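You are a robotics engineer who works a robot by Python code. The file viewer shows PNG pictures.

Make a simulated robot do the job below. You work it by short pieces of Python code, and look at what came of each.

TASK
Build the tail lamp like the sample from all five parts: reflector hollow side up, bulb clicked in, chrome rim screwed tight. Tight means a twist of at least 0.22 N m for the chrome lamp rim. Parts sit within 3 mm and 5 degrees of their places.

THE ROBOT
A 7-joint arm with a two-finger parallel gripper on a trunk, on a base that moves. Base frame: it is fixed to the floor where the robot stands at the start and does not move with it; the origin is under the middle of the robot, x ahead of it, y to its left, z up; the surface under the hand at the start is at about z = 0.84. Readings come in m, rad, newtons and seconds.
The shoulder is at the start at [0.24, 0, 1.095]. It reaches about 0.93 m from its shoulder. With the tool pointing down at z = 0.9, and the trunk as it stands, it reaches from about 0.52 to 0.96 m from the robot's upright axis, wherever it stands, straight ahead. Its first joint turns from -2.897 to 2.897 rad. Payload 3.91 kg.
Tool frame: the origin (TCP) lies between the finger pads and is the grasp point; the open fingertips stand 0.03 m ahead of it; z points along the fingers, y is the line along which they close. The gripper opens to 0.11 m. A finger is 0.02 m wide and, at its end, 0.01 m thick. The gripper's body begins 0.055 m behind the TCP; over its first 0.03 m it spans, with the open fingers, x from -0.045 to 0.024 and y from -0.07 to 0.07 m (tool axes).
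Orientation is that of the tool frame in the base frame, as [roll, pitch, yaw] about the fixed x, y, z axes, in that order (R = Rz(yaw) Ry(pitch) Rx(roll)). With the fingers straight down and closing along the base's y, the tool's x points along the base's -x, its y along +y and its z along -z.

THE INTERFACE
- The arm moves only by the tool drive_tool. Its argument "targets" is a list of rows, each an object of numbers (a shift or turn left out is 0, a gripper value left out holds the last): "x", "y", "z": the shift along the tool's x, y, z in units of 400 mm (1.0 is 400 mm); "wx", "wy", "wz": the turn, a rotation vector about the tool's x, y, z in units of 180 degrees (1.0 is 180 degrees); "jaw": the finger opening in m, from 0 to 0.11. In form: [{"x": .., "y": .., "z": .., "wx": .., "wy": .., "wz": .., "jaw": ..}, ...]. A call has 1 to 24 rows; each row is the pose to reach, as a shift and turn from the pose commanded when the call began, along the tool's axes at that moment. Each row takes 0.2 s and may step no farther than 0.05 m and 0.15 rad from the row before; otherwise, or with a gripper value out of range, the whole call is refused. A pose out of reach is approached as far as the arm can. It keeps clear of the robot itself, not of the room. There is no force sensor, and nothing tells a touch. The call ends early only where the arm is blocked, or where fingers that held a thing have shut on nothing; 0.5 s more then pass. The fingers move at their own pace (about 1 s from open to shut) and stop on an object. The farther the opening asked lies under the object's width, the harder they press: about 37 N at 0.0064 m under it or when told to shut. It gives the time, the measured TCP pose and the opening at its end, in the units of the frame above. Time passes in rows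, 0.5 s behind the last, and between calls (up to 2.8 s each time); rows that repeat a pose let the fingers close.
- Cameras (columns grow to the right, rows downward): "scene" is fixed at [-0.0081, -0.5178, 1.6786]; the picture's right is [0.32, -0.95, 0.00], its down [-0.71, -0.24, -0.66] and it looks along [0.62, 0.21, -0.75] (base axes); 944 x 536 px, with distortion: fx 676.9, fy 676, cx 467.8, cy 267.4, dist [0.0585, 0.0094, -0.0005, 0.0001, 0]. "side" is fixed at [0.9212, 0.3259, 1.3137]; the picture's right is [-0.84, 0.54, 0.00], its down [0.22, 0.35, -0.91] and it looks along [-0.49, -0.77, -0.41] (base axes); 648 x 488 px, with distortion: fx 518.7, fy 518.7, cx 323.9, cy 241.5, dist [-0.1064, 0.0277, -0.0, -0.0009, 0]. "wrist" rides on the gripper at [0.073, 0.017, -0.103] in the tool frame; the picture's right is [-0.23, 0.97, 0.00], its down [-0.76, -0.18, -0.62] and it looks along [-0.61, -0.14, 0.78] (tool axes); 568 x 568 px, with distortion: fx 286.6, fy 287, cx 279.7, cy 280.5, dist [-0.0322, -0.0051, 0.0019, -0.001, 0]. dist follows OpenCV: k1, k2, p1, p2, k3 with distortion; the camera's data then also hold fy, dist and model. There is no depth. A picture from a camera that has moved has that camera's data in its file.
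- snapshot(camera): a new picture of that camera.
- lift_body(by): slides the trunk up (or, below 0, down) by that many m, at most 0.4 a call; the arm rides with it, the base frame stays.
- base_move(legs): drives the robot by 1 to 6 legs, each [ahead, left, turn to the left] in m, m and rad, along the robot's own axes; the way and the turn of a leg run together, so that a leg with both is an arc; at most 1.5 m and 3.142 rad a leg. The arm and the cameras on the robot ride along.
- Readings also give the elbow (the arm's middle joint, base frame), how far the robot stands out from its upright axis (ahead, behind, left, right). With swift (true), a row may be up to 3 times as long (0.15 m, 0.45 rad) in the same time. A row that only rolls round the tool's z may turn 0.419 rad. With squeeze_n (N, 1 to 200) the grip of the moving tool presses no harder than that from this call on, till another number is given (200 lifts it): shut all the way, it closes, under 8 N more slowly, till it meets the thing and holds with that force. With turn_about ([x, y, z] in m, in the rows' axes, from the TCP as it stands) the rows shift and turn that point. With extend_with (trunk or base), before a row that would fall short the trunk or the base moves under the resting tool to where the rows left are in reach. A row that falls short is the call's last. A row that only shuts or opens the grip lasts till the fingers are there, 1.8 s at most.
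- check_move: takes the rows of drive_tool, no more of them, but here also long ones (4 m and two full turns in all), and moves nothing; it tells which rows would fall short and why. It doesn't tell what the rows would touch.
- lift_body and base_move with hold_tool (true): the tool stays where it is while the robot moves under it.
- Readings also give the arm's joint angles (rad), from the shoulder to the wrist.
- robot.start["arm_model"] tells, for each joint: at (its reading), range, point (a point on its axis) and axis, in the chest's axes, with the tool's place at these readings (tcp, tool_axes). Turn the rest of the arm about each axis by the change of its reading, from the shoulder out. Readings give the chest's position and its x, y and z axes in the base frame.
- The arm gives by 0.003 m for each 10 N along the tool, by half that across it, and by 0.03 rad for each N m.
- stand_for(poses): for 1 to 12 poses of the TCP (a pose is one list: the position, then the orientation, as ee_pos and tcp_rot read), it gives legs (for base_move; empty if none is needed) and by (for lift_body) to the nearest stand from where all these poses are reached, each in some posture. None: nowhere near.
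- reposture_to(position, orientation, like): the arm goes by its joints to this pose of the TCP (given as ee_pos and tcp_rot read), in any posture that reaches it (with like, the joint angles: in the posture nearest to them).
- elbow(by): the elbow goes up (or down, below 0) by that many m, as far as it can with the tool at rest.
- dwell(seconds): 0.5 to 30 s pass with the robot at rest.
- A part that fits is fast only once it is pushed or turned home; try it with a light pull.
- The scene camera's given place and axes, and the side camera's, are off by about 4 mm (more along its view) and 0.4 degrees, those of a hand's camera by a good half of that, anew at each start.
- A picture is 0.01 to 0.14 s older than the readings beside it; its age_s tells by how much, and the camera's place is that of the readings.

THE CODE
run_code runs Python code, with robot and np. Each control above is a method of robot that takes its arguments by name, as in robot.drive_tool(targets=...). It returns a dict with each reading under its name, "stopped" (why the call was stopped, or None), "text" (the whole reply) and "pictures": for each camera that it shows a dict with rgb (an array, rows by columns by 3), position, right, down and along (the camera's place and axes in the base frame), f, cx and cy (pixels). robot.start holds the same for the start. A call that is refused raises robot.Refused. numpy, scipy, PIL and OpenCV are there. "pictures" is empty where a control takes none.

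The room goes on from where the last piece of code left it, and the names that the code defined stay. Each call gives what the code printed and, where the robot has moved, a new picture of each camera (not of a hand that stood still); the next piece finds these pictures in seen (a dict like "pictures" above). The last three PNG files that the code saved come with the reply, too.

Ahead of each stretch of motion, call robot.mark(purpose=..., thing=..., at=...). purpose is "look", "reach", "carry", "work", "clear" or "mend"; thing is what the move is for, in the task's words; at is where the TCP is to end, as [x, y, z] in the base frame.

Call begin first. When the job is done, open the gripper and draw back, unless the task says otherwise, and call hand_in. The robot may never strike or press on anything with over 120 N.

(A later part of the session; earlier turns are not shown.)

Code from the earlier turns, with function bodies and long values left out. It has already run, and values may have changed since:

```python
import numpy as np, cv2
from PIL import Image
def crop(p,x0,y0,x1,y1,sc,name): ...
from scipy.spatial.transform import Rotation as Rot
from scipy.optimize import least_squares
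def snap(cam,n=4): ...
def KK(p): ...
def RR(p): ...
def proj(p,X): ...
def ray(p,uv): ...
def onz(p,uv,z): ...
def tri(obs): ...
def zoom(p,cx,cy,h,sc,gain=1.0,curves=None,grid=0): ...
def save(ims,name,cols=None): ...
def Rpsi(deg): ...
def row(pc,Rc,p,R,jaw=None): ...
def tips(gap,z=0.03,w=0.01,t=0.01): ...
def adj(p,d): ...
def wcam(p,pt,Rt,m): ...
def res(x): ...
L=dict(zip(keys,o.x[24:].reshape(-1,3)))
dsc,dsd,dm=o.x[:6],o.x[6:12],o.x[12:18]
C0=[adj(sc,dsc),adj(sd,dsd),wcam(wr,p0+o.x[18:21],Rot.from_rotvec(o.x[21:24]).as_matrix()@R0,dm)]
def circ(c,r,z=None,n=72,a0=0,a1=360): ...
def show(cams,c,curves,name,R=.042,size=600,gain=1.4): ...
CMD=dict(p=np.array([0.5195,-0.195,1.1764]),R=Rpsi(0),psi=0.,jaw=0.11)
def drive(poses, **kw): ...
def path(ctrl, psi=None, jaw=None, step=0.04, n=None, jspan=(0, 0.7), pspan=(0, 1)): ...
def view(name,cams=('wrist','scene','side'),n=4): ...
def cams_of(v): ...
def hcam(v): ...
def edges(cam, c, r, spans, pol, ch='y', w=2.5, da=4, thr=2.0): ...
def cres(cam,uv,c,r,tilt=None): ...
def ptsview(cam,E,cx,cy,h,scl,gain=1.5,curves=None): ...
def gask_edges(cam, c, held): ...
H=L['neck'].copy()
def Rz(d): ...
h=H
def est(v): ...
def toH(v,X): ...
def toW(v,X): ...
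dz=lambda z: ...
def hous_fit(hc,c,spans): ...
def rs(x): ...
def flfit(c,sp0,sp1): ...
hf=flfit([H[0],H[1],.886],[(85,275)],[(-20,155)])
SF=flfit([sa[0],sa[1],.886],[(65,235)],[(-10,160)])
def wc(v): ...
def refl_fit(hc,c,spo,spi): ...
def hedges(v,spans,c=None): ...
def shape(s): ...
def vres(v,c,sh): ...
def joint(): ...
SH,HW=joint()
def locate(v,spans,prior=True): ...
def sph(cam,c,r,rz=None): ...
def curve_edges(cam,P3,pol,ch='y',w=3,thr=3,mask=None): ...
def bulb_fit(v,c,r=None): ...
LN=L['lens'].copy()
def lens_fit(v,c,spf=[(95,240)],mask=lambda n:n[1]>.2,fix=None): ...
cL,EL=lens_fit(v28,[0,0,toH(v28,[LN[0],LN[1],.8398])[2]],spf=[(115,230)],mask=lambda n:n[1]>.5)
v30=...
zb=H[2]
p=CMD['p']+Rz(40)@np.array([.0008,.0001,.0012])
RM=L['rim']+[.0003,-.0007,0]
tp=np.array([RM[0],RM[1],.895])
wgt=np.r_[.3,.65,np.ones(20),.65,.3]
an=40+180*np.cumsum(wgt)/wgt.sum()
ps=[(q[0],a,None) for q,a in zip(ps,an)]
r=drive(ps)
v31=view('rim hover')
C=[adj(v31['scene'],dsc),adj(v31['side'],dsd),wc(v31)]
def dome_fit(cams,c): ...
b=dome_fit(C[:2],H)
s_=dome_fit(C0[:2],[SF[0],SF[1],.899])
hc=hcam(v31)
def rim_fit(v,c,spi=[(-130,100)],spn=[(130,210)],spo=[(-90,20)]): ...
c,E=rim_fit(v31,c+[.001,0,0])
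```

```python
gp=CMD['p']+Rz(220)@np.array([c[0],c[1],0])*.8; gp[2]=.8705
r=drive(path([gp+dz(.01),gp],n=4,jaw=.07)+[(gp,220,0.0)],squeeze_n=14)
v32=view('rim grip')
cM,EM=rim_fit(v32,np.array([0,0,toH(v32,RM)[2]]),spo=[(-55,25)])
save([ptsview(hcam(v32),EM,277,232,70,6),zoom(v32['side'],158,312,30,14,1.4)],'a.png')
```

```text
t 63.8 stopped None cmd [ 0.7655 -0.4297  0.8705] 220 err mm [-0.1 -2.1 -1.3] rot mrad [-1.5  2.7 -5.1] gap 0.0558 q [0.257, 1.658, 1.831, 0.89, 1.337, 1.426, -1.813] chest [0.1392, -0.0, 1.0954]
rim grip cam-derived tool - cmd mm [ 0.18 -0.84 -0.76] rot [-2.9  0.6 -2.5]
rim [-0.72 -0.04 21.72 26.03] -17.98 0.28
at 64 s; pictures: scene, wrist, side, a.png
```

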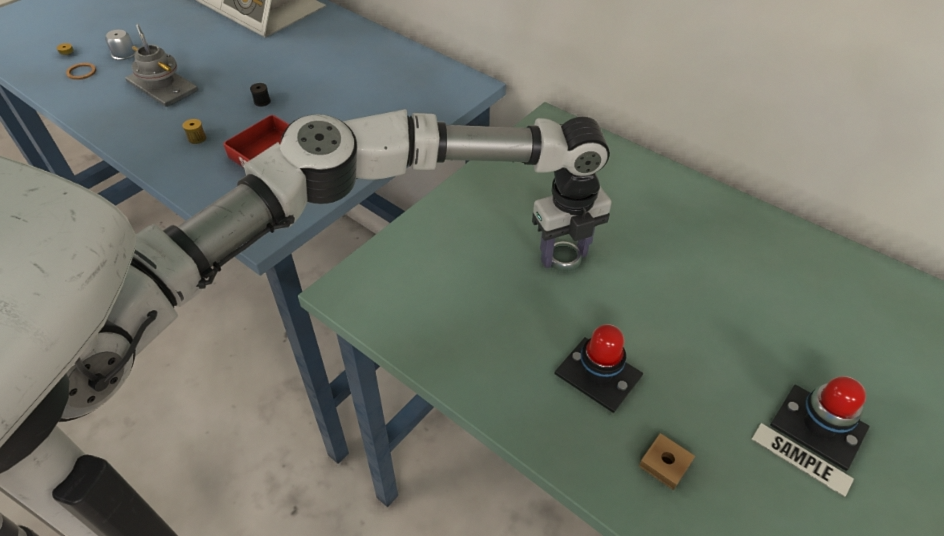

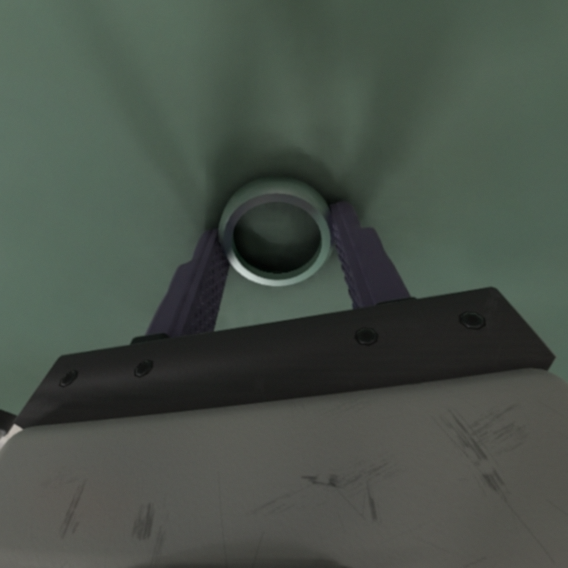

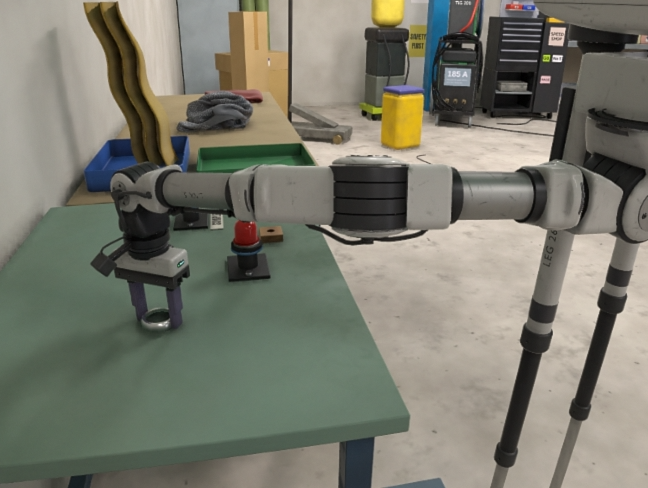

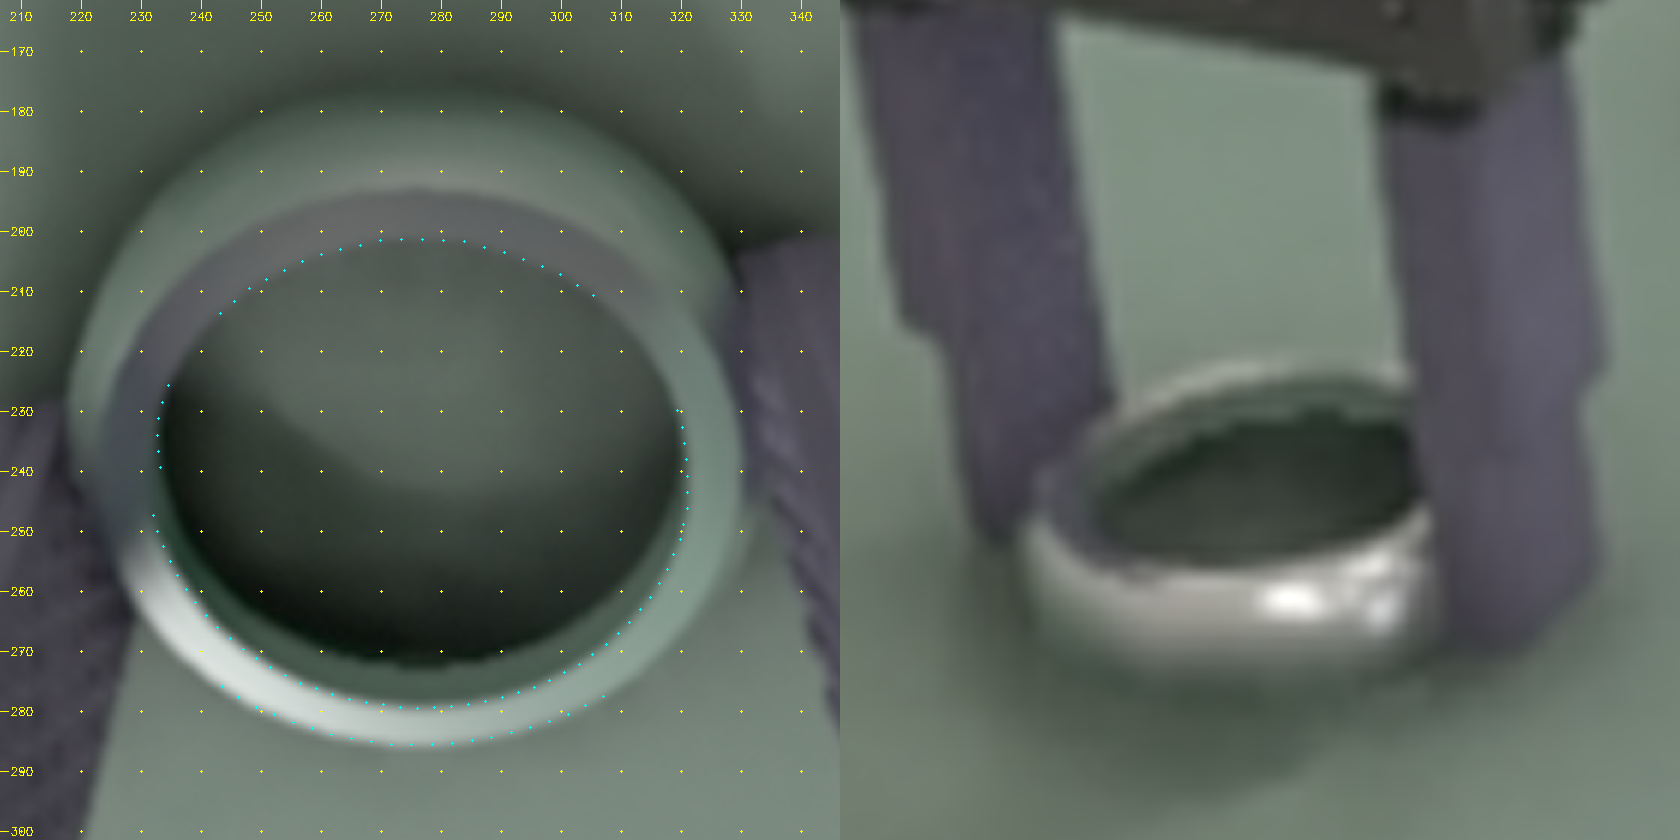

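```python
p=CMD['p'].copy()
tp=HW-Rz(220)@np.r_[cM[:2],0]-[.0005,0,0]; tp[2]=.961
robot.mark(purpose='carry',thing='chrome rim',at=[float(tp[0]),float(tp[1]),0.929])
ps=path([(p[0],p[1],1.02),(tp[0]+.06,tp[1]+.03,1.05),(tp[0],tp[1],1.05),(tp[0],tp[1],1.01),tp],step=.04)
print([((q[0]-tp)*1e3).round(1) for q in ps[-6:]])
assert all(q[0][2]>.988 or np.linalg.norm((q[0]-tp)[:2])<.002 or np.linalg.norm((q[0]-tp)[:2])>.09 for q in ps)
r=drive(ps)
v33=view('rim over lens')
def hedges(v,spans,c=None,bolts=None):
    hc=hcam(v); c=toH(v,HW) if c is None else c
    spec=dict(ni=(0,.0183,1,'r',4),no=(0,.025,-1,'r',4),fl=(-.0144,.0311,-1,'b',4))
    c=c.copy()
    for w in (4,2):
        HE={k:edges(hc,c+dz(spec[k][0]),spec[k][1],sp,spec[k][2],spec[k][3],da=spec[k][4],w=w,thr=2) for k,sp in spans.items()}
        o=least_squares(lambda x:np.concatenate([cres(hc,e,[x[0],x[1],c[2]+spec[k][0]],spec[k][1]) for k,e in HE.items()]),c[:2],x_scale=.001,loss='soft_l1',f_scale=.3); c[:2]=o.x
    for k in('bolt','bolt2'):
        b=c+Rz(v['cmd']['psi']).T@np.array(SH[k][0])
        if b[0]>.004: continue
        for w in (4,2):
            e=edges(hc,b,.0066,[(0,350)],-1,'y',da=10,w=w,thr=4)
            if len(e)<10: break
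            o=least_squares(lambda x:cres(hc,e,[x[0],x[1],b[2]],.0066),b[:2],x_scale=.001,loss='soft_l1',f_scale=.3); b[:2]=o.x[:2]
        if len(e)>=10: HE[k]=e
    v['HE']=HE; v['c']=c; return HE
SH['bolt2']=(np.array(SH['bolt'][0])*[-1,-1,1],SH['bolt'][1])
c=locate(v33,dict(fl=[(110,230)]))
save([ptsview(hcam(v33),list(v33['HE'].values())+EM,277,208,85,7,gain=1.7)],'a.png')
C=cams_of(v33); zb=H[2]-c[2]+cM[2]
show(C[:2],[h[0],h[1],.92],[circ(H,.026,zb),circ(H,.0285,zb-.0125)],'b.png',R=.05,size=700)
```

```text
[array([52. , 25.3, 69.9]), array([21.9, 10.8, 63.7]), array([ 4.3,  2.1, 42.8]), array([ 0.4,  0.2, 20.3]), array([0. , 0. , 5.3]), array([0., 0., 0.])]
t 67.0 stopped None cmd [ 0.5584 -0.5291  0.961 ] 220.0 err mm [-0.4 -1.5  0.4] rot mrad [-0.8  1.9  1.9] gap 0.0558 q [0.403, 1.834, 1.742, 1.265, 1.265, 1.492, -2.332] chest [0.14, 0.0011, 1.096]
rim over lens cam-derived tool - cmd mm [ 0.82 -1.09 -0.6 ] rot [-2.7  0.1 -0.7]
rim over lens housing in hand [ -0.52  -0.37 -62.04] rms 0.49 tcp-cmd [ 0.86 -0.12 -0.06]
at 67 s; pictures: scene, wrist, side, a.png, b.png
```

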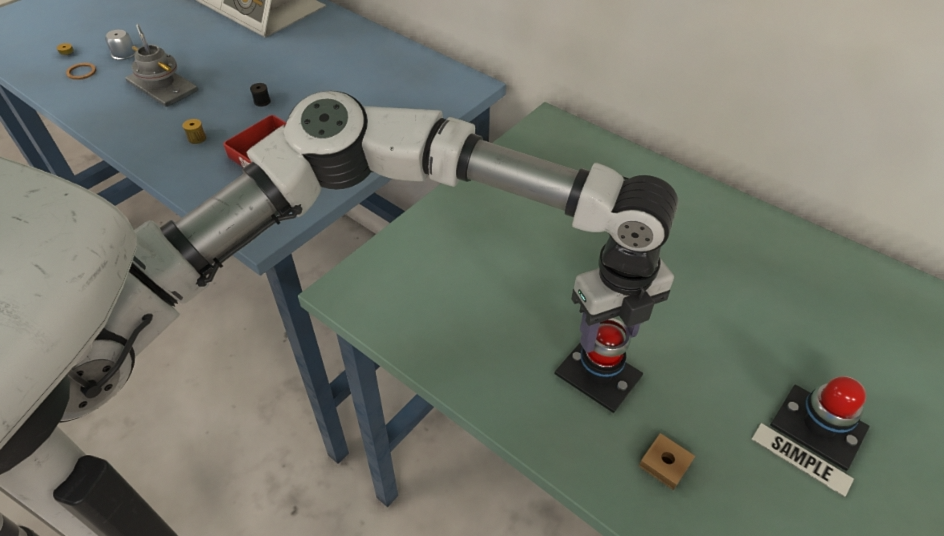

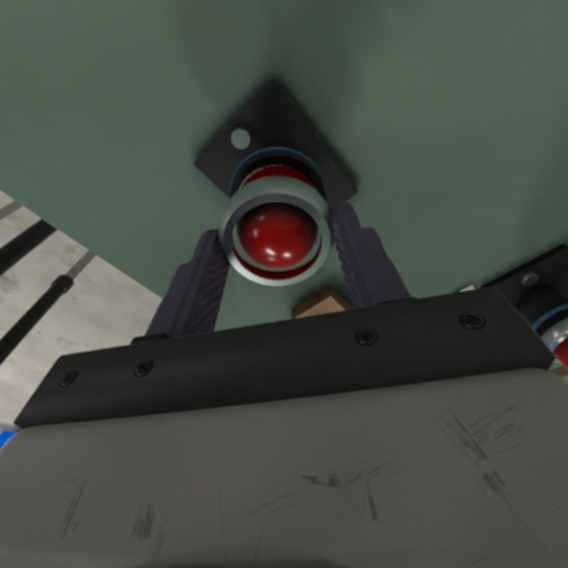

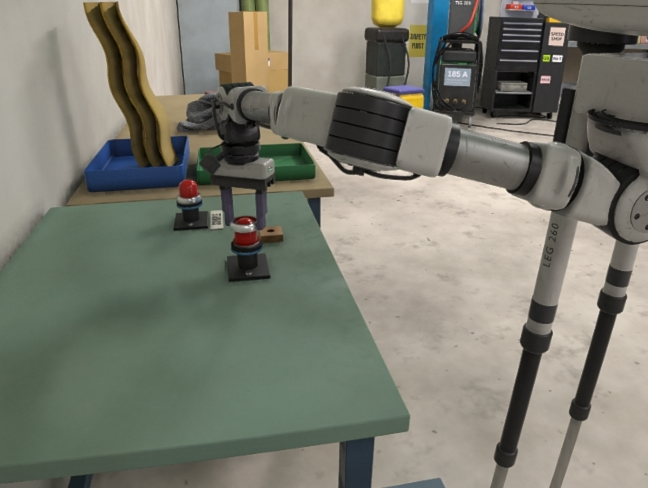

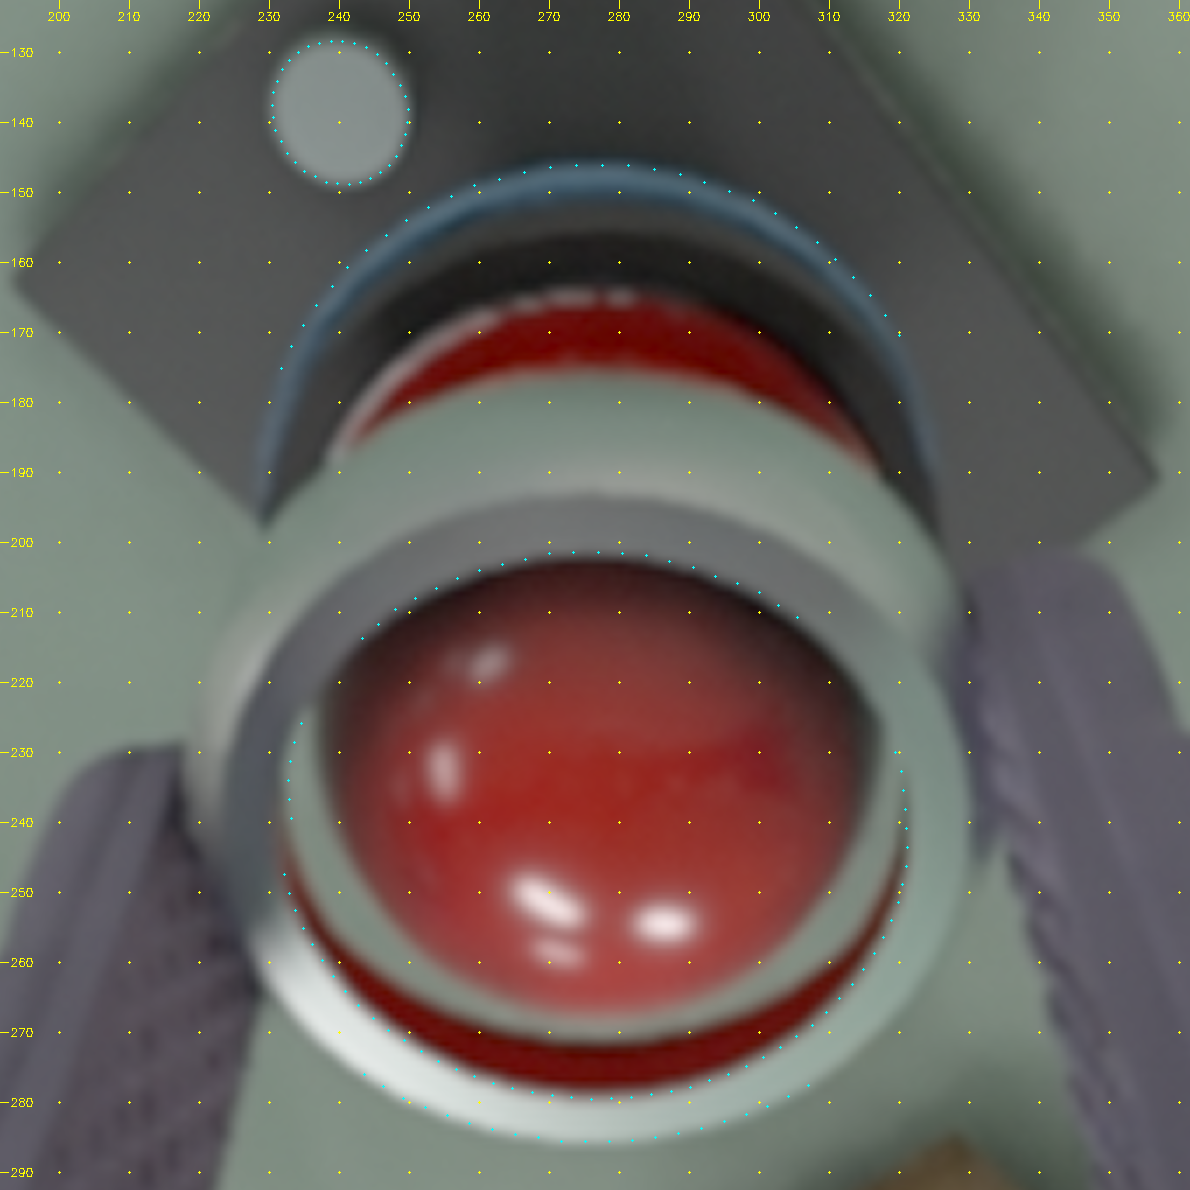

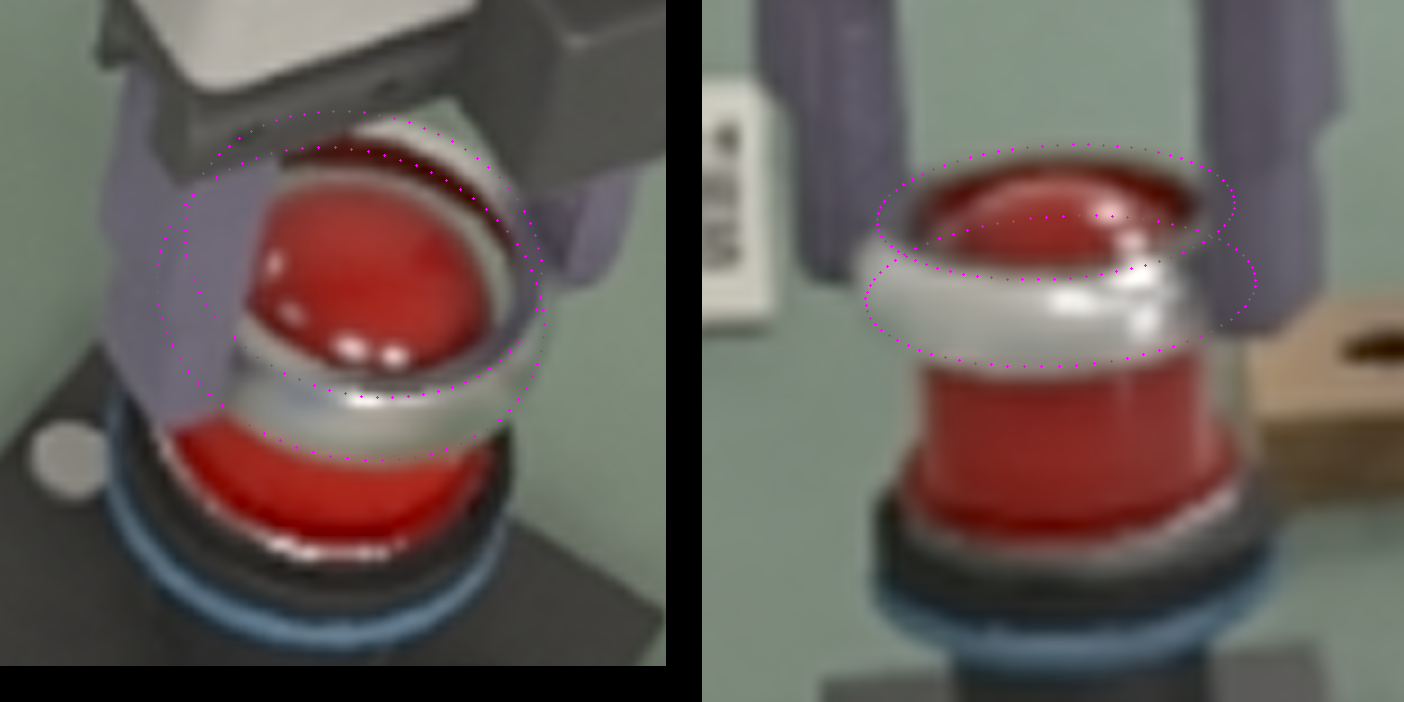

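```python
tp=CMD['p']+Rz(220)@np.array([0,-.0002,0])
r=drive([(np.r_[tp[:2],z],220,None) for z in (.959,.9555,.952,.948,.943,.939,.936)])
v34=view('rim above thread')
c=locate(v34,dict(fl=[(115,225)]))
_=rim_fit(v34,cM,spi=[(-130,-70),(60,100)],spo=[(-55,25)])
save([ptsview(hcam(v34),list(v34['HE'].values())+EM,277,215,85,7,gain=1.7)],'a.png')
C=cams_of(v34); zb=H[2]-c[2]+cM[2]-.001
show(C[:2],[h[0],h[1],.91],[circ(H,.026,zb),circ(H,.0285,zb-.0125)],'b.png',R=.05,size=700)
```

```text
t 68.7 stopped None cmd [ 0.5583 -0.529   0.936 ] 220 err mm [-0.6 -0.6 -0.2] rot mrad [-0.8  1.9  1.9] gap 0.0558 q [0.403, 1.805, 1.765, 1.278, 1.286, 1.457, -2.34] chest [0.14, 0.0012, 1.096]
rim above thread cam-derived tool - cmd mm [ 0.05 -1.2   0.38] rot [-2.8  1.2 -0.1]
rim above thread housing in hand [ -1.26   0.09 -37.46] rms 0.47 tcp-cmd [ 0.13 -0.4   0.36]
rim [ 1.83  0.18 21.73 23.16] -17.98 0.7
at 69 s; pictures: scene, wrist, side, a.png, b.png
```

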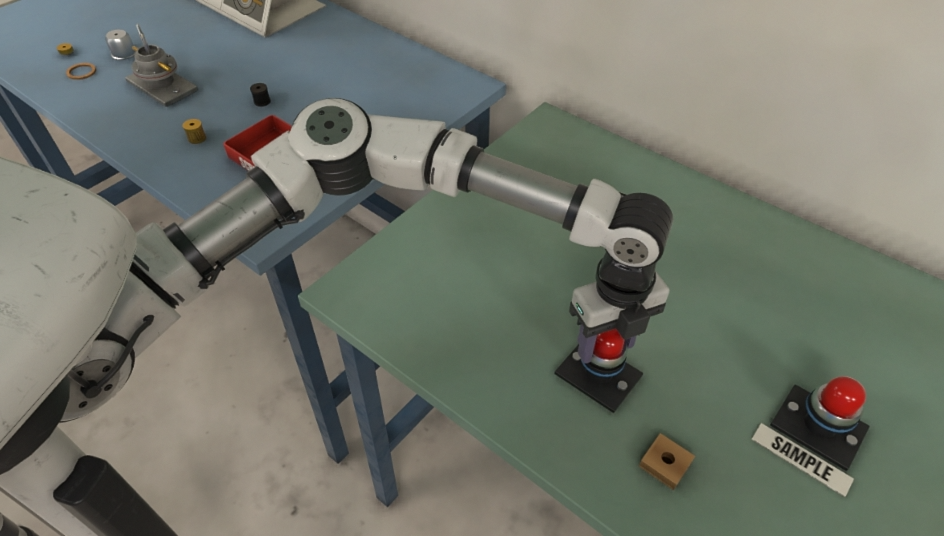

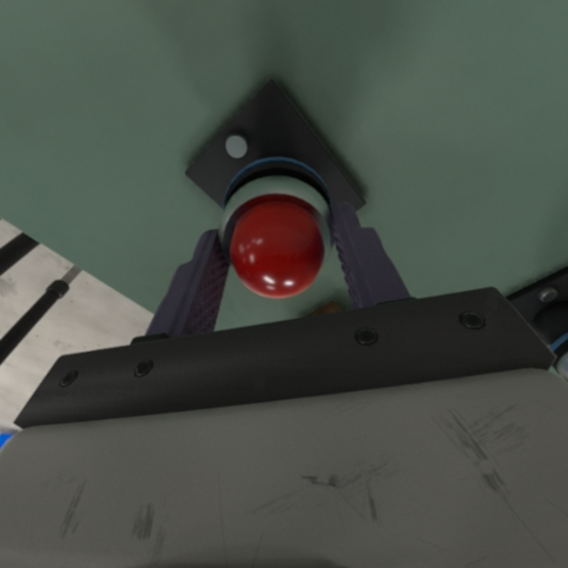

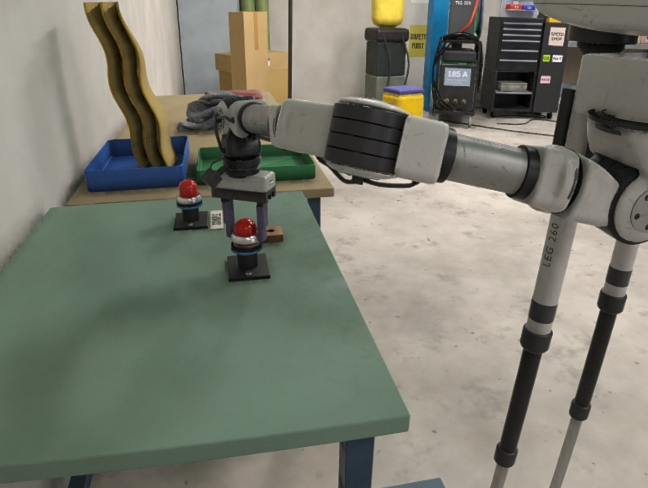

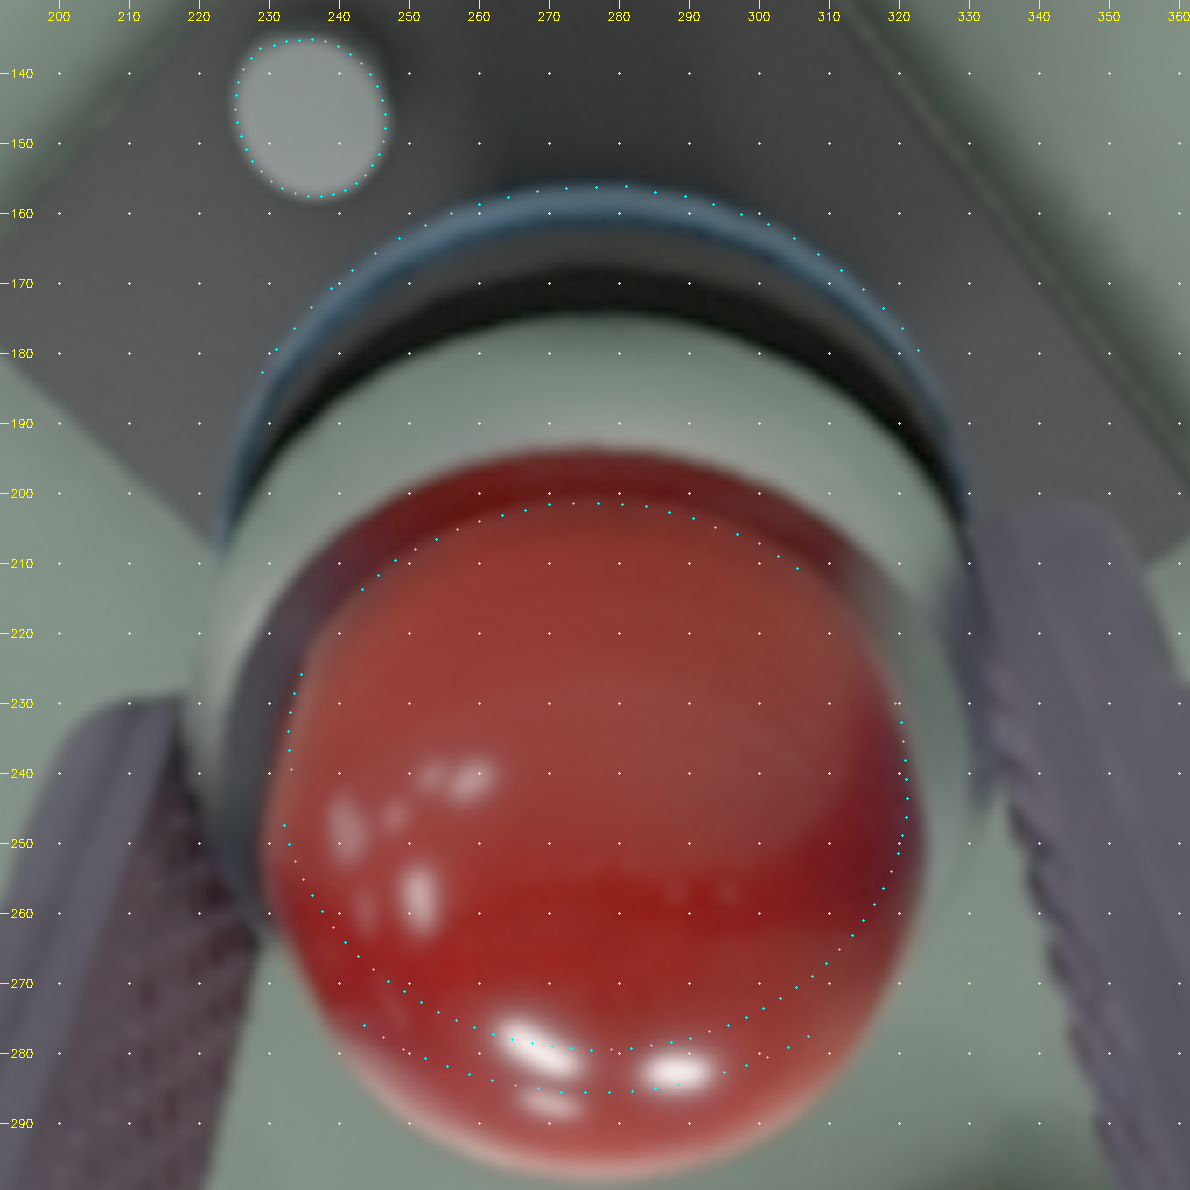

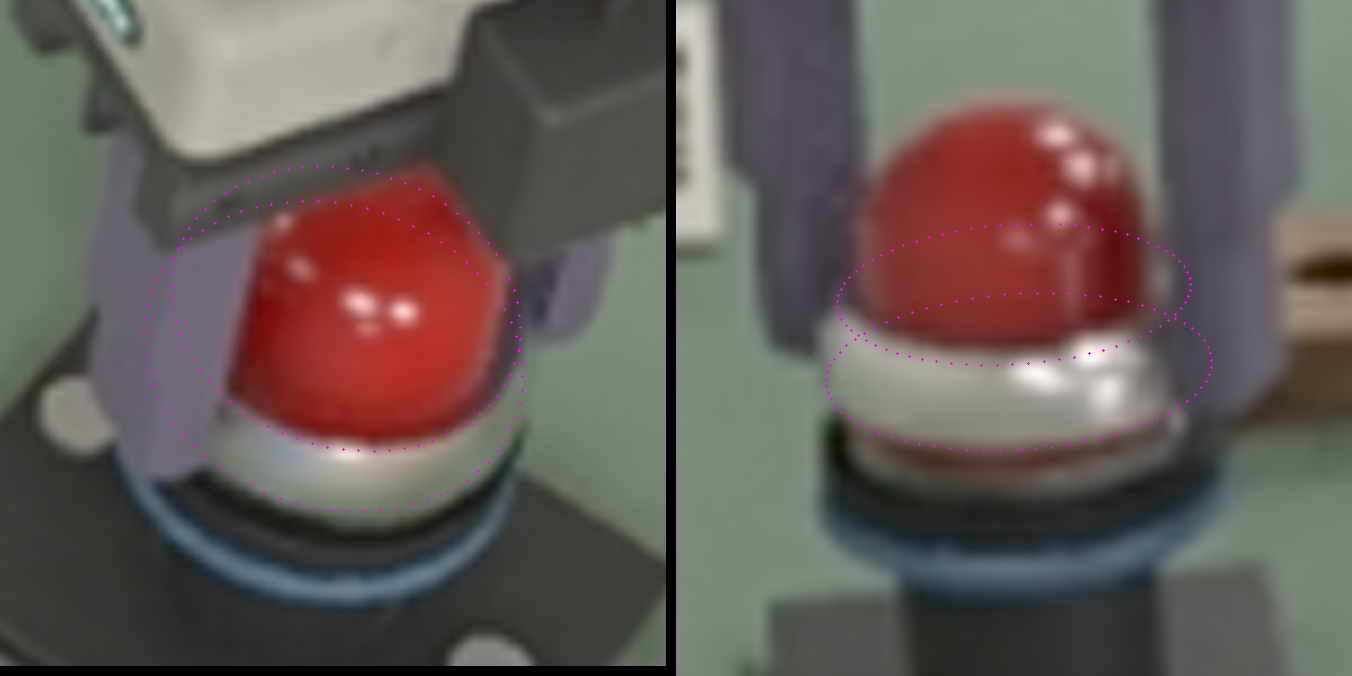

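```python
tp=CMD['p']+Rz(220)@np.array([-.0005,0,0])
r=drive([(np.r_[tp[:2],z],220,None) for z in (.935,.933,.931,.9295,.9282)])
v35=view('rim on thread')
c=locate(v35,dict(fl=[(120,220)]))
def rimnear(v):
    hc=hcam(v); e=edges(hc,np.array([-.0007,0,-.018]),.0261,[(125,215)],1,'g',w=3); return e
EN=rimnear(v34)
def rimslip(v):
    e=rimnear(v); f=lambda e:np.median(cres(hcam(v),e,[-.0007,0,-.018],.0261)); print('rim edge shift px',round(f(e)-f(EN),2))
rimslip(v35)
def look(v):
    c=v['c'];C=cams_of(v); zb=H[2]-c[2]+cM[2]-.0005
    ims=[ptsview(hcam(v),list(v['HE'].values())+[EN],277,220,85,4,gain=1.7)]
    for p in C[:2]:
        uv=proj(p,[H[0],H[1],.91])[0]; hh=int(.045*p['f']/((H-p['position'])@p['along']))+1
        ims.append(zoom(p,uv[0],uv[1],hh,int(300/hh),1.4))
    save(ims,'a.png')
look(v35)
```

```text
t 70.1 stopped None cmd [ 0.5587 -0.5287  0.9282] 220 err mm [-0.1 -1.1  1.7] rot mrad [-2.5  0.5  1.9] gap 0.0558 q [0.401, 1.798, 1.772, 1.281, 1.293, 1.447, -2.342] chest [0.1398, 0.0014, 1.0961]
rim on thread cam-derived tool - cmd mm [ 0.29 -0.77  2.35] rot [-6.2 -0.9 -0. ]
rim on thread housing in hand [ -0.31  -0.17 -31.59] rms 0.42 tcp-cmd [ 0.64 -0.31  2.29]
rim edge shift px 0.0
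at 70 s; pictures: scene, wrist, side
```

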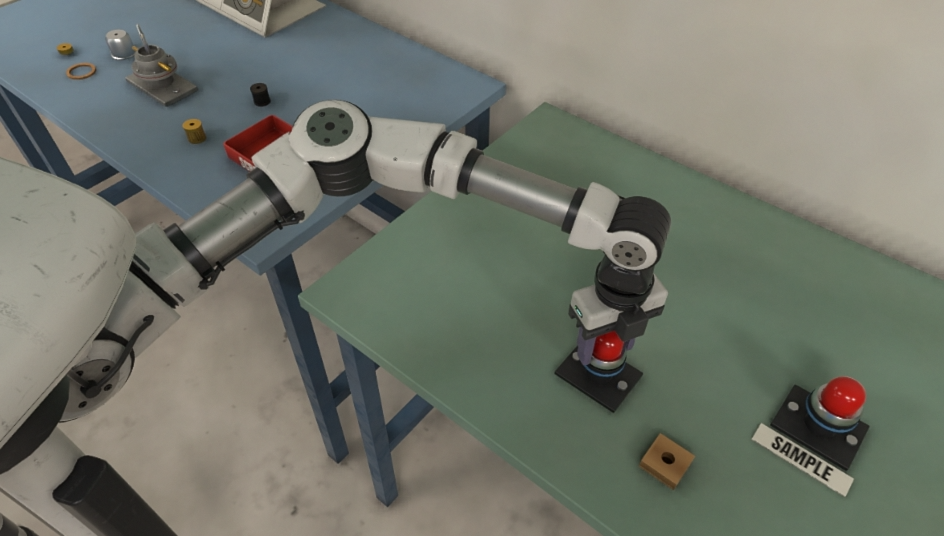

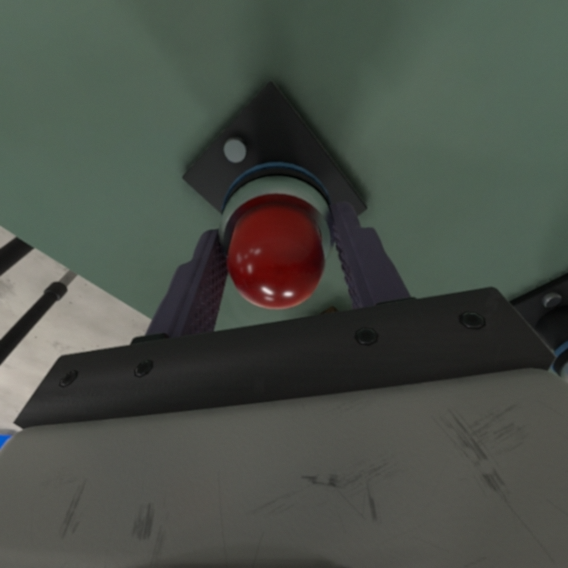

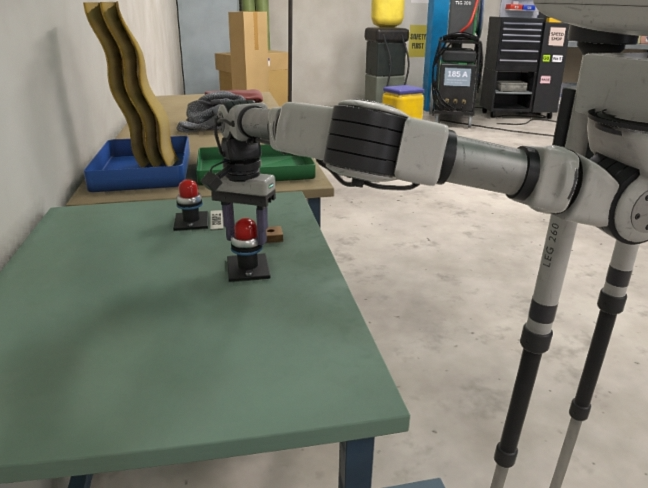

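```python
ecc=np.array([-.0003,-.0001,0])
AX=CMD['p']+Rz(220)@ecc+[.0002,-.0002,0]; print(AX,HW)
robot.mark(purpose='work',thing='chrome rim',at=[float(AX[0]),float(AX[1]),0.926])
def screw(psi1,z1,step=8.2,**kw):
    p0_=CMD['psi'];z0=CMD['p'][2]; n=int(np.ceil(abs(psi1-p0_)/step)); ps=[]
    for i in range(1,n+1):
        a=p0_+(psi1-p0_)*i/n; q=AX-Rz(a)@ecc; q[2]=z0+(z1-z0)*i/n; ps.append((q,a,None))
    return drive(ps,**kw)
r=screw(130,.9277)
v36=view('rim 90')
c=locate(v36,dict(fl=[(120,220)])); rimslip(v36); look(v36); Image.open('a.png').save('d.png')
```

```text
[ 0.55902153 -0.52859813  0.9282    ] [ 0.55942191 -0.52864826  0.89890182]
t 72.7 stopped None cmd [ 0.5588 -0.5284  0.9277] 130.0 err mm [-1.   0.3  2.2] rot mrad [ 0.5  2.5 -2.3] gap 0.0558 q [0.391, 1.735, 1.688, 1.281, 1.377, 1.51, -0.78] chest [0.1398, 0.0014, 1.0961]
rim 90 cam-derived tool - cmd mm [-0.45  1.3   1.64] rot [ 1.   5.1 -3.4]
rim 90 housing in hand [ -0.79   0.16 -27.98] rms 1.87 tcp-cmd [ 0.29  0.49 -0.82]
rim edge shift px 0.0
at 73 s; pictures: scene, wrist, side
```

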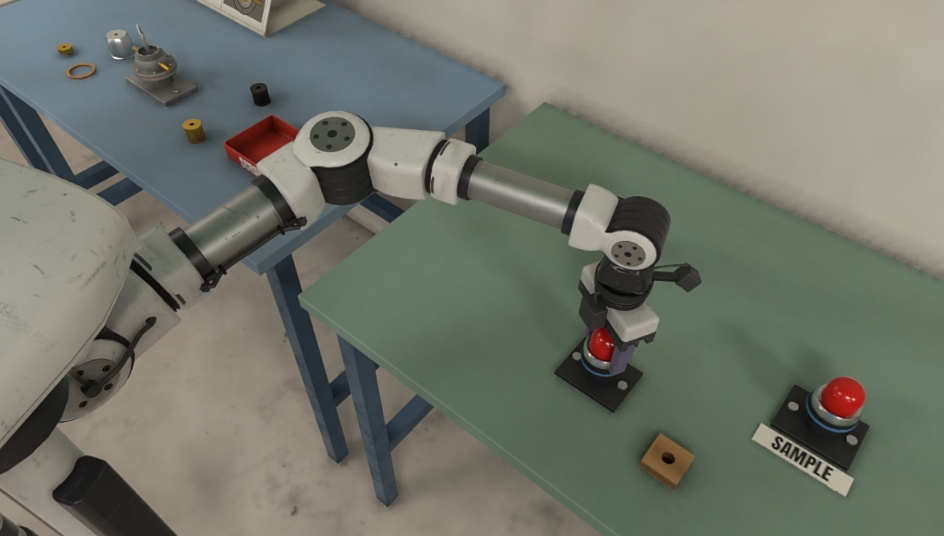

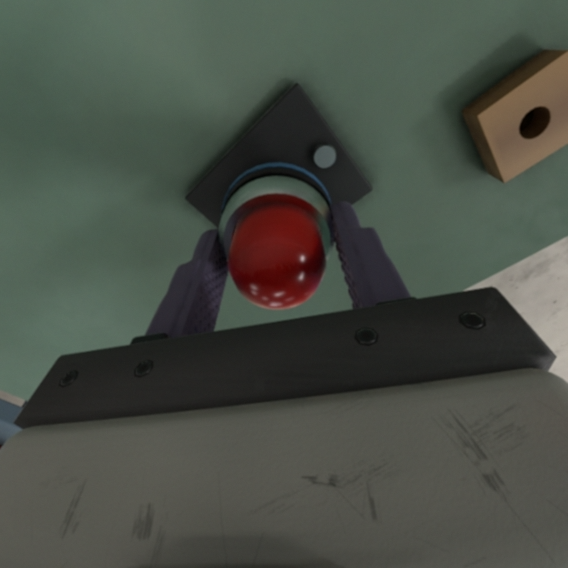

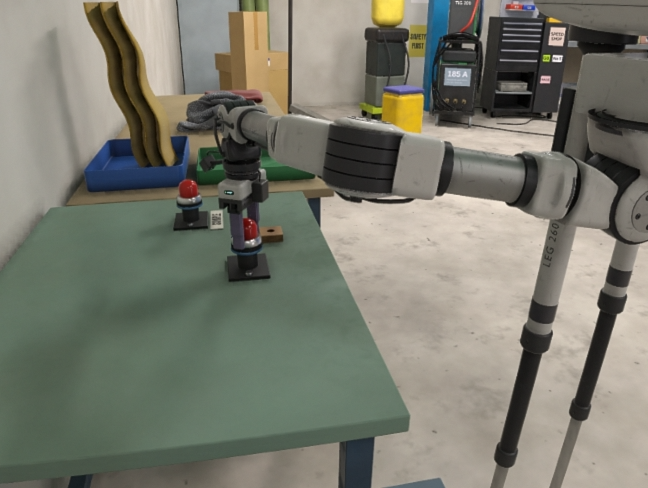

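```python
def locate2(v):
    hedges(v,dict(fl=[(120,220)]))
    for k in('bolt','bolt2'):
        if k in v['HE'] and (Rz(v['cmd']['psi']).T@np.array(SH[k][0]))[0]>-.012: del v['HE'][k]
    hc=hcam(v); Rh=(est(v)[1]@Rpsi(0).T); ax=Rh.T@[0,0,1]
    c0=np.r_[ecc[:2],toH(v,HW)[2]]
    k,u,n=curve_edges(hc,sph(hc,c0+dz(.029),.0208,.0175),-1,'red',w=4,thr=4,mask=lambda n:n[1]>.45)
    def rs(x):
        R_=Rot.from_rotvec([0,0,x[3]]).as_matrix()@Rh
        return np.concatenate([cres(hc,e,x[:3]+R_.T@np.array(SH[k_][0]),SH[k_][1],[-ax[1],ax[0]])/.4 for k_,e in v['HE'].items()]+[(x[:3]-c0)/[.0003,.0003,.0007],[x[3]/.01]])
    o=least_squares(rs,np.r_[c0,0],x_scale=.001,loss='soft_l1',f_scale=1.5); v['c']=o.x[:3]
    o2=least_squares(lambda x:((proj(hc,sph(hc,np.r_[ecc[0],x[0],x[1]+.029],.0208,.0175))[k]-u)*n).sum(1),c0[1:],x_scale=.001,loss='soft_l1',f_scale=.3)
    print(v['name'],list(v['HE']),'housing',(o.x*1e3).round(2),'rms',o.fun.std().round(2),'| dome y,z',(o2.x*1e3).round(2),'| flange v',v['HE']['fl'][:,1].min().round(2),'| read z',est(v)[0][2].round(4)); return o.x[:3]
locate2(v35);c=locate2(v36); look(v36)
import os; print(os.listdir('.'),Image.open('a.png').size)
```

```text
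rim on thread ['fl', 'bolt2'] housing [ -0.27  -0.15 -31.79  -2.36] rms 0.34 | dome y,z [ -0.21 -30.52] | flange v 161.48 | read z 0.9302
rim 90 ['fl', 'bolt'] housing [ -0.35  -0.15 -30.94  31.69] rms 0.53 | dome y,z [  0.28 -30.22] | flange v 161.73 | read z 0.9296
['now.json', '.link', '.new', 'a.png', '.mark', 'c.png', '.shown', 'd.png', 'printed.txt', 'pics', 'b.png'] (2040, 680)
at 73 s; pictures: none, as the robot has not moved
```

```python
def look(v):
    C=cams_of(v)
    ims=[ptsview(hcam(v),list(v['HE'].values())+[EN],277,230,80,4,gain=1.7)]
    for p in C[:2]:
        uv=proj(p,[H[0],H[1],.91])[0]; hh=int(.045*p['f']/((H-p['position'])@p['along']))+1
        ims.append(zoom(p,uv[0],uv[1],hh,int(300/hh),1.4))
    save(ims,'a.png')
r=screw(40,.9272)
v37=view('rim 180')
c=locate2(v37); rimslip(v37); look(v37)
```

```text
t 75.2 stopped None cmd [ 0.5592 -0.5283  0.9272] 40.0 err mm [-0.6 -1.4  1.9] rot mrad [-5.7 -3.5 -0.5] gap 0.0557 q [0.382, 1.695, 1.63, 1.29, 1.44, 1.545, 0.773] chest [0.1399, 0.0011, 1.096]
rim 180 cam-derived tool - cmd mm [-0.13 -1.14  1.71] rot [-4.2 -0.8  2.3]
rim 180 ['fl', 'bolt'] housing [ -0.5   -0.17 -30.33   8.13] rms 0.44 | dome y,z [  0.04 -30.56] | flange v 162.02 | read z 0.929
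rim edge shift px 0.0
at 75 s; pictures: scene, wrist, side, a.png
```

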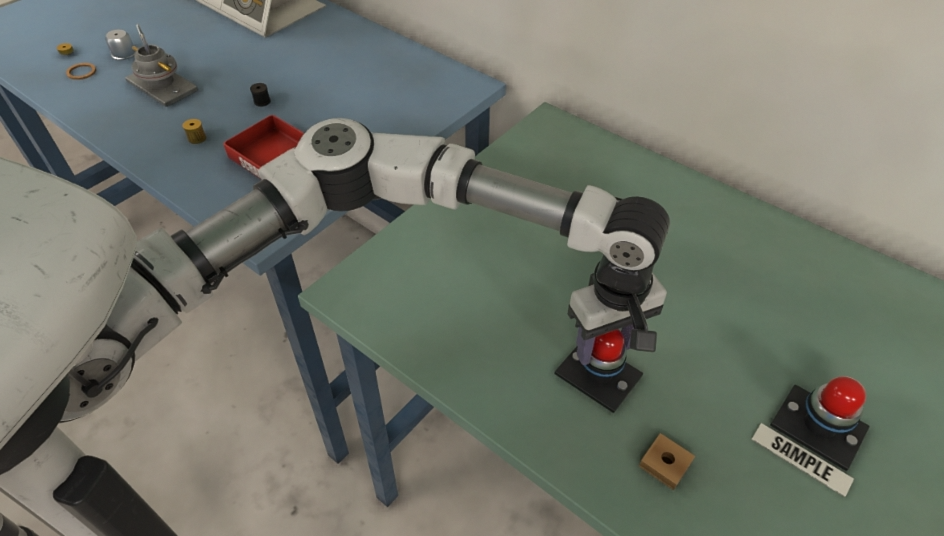

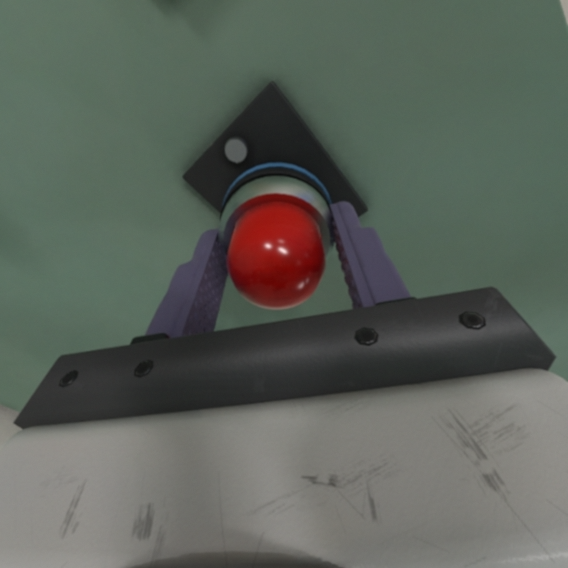

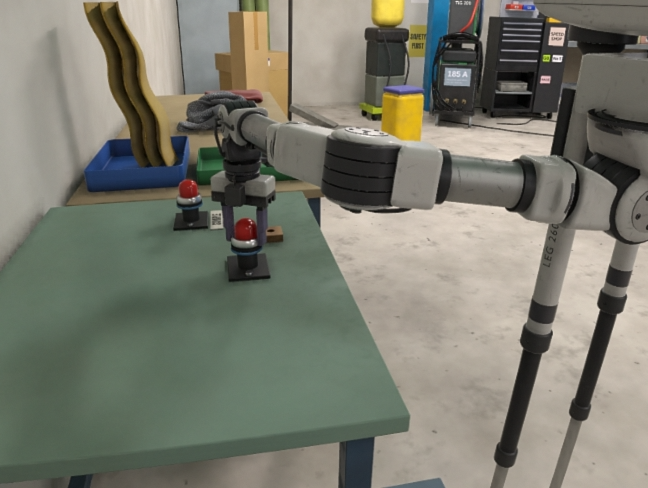

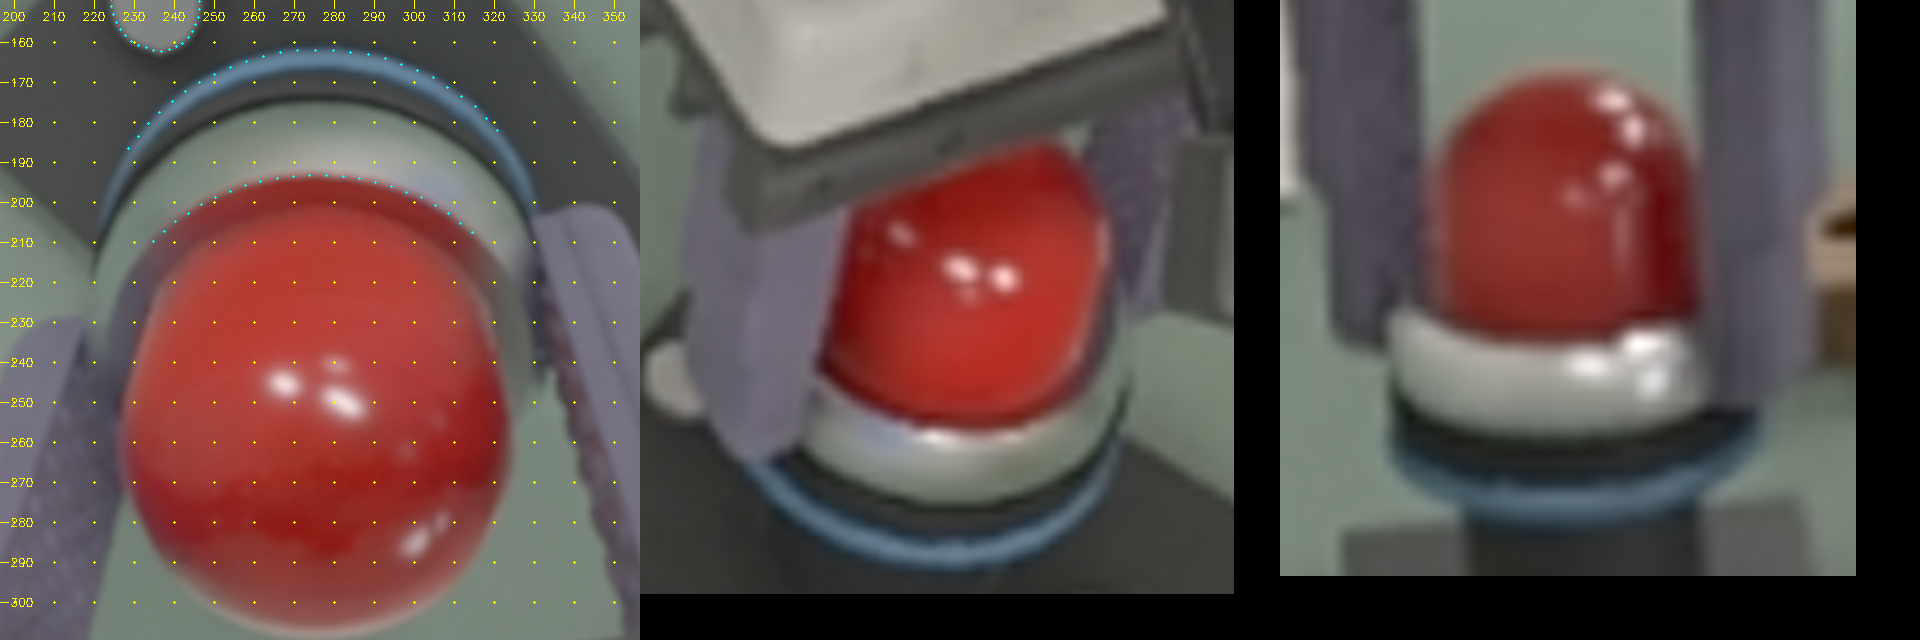

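```python
r=screw(-80,.9267)
print(r['text'])
v38=view('rim 300')
c=locate2(v38); rimslip(v38); look(v38)
```

```text
t 78.5 stopped None cmd [ 0.5592 -0.5289  0.9267] -80.0 err mm [ 0.5 -0.8  2.2] rot mrad [-4.  -0.1 -6.3] gap 0.0554 q [0.386, 1.656, 1.583, 1.283, 1.487, 1.581, 2.875] chest [0.1398, 0.0013, 1.096]
clock: 78.5
ee_pos: [0.5597, -0.5297, 0.9289]
tcp_rot: [-3.141, 0.004, 1.739]
finger_gap: 0.0554
joint angles: [0.386, 1.656, 1.583, 1.283, 1.487, 1.581, 2.875]
elbow: [0.5603, -0.1677, 1.1253]
joints allow a turn about the tool's z of: [0.0, -5.934]
trunk travel left (down, up): [-0.61, 0.072]
robot x, y, heading: [0.0014, 0.0001, -0.001]
stands out: [0.632, 0.34, 0.34, 0.577]
chest position: [0.1398, 0.0013, 1.096]
chest axes: [[1.0, 0.0, 0.0002], [0.0, 1.0, -0.0001], [-0.0002, 0.0001, 1.0]]
rim 300 cam-derived tool - cmd mm [ 1.09 -0.54  2.32] rot [-5.8 -2.8 -4.9]
rim 300 ['fl', 'bolt2'] housing [ -0.45  -0.13 -29.52  16.97] rms 0.78 | dome y,z [ -0.39 -29.27] | flange v 162.43 | read z 0.929
rim edge shift px -0.2
at 78 s; pictures: scene, wrist, side, a.png
```

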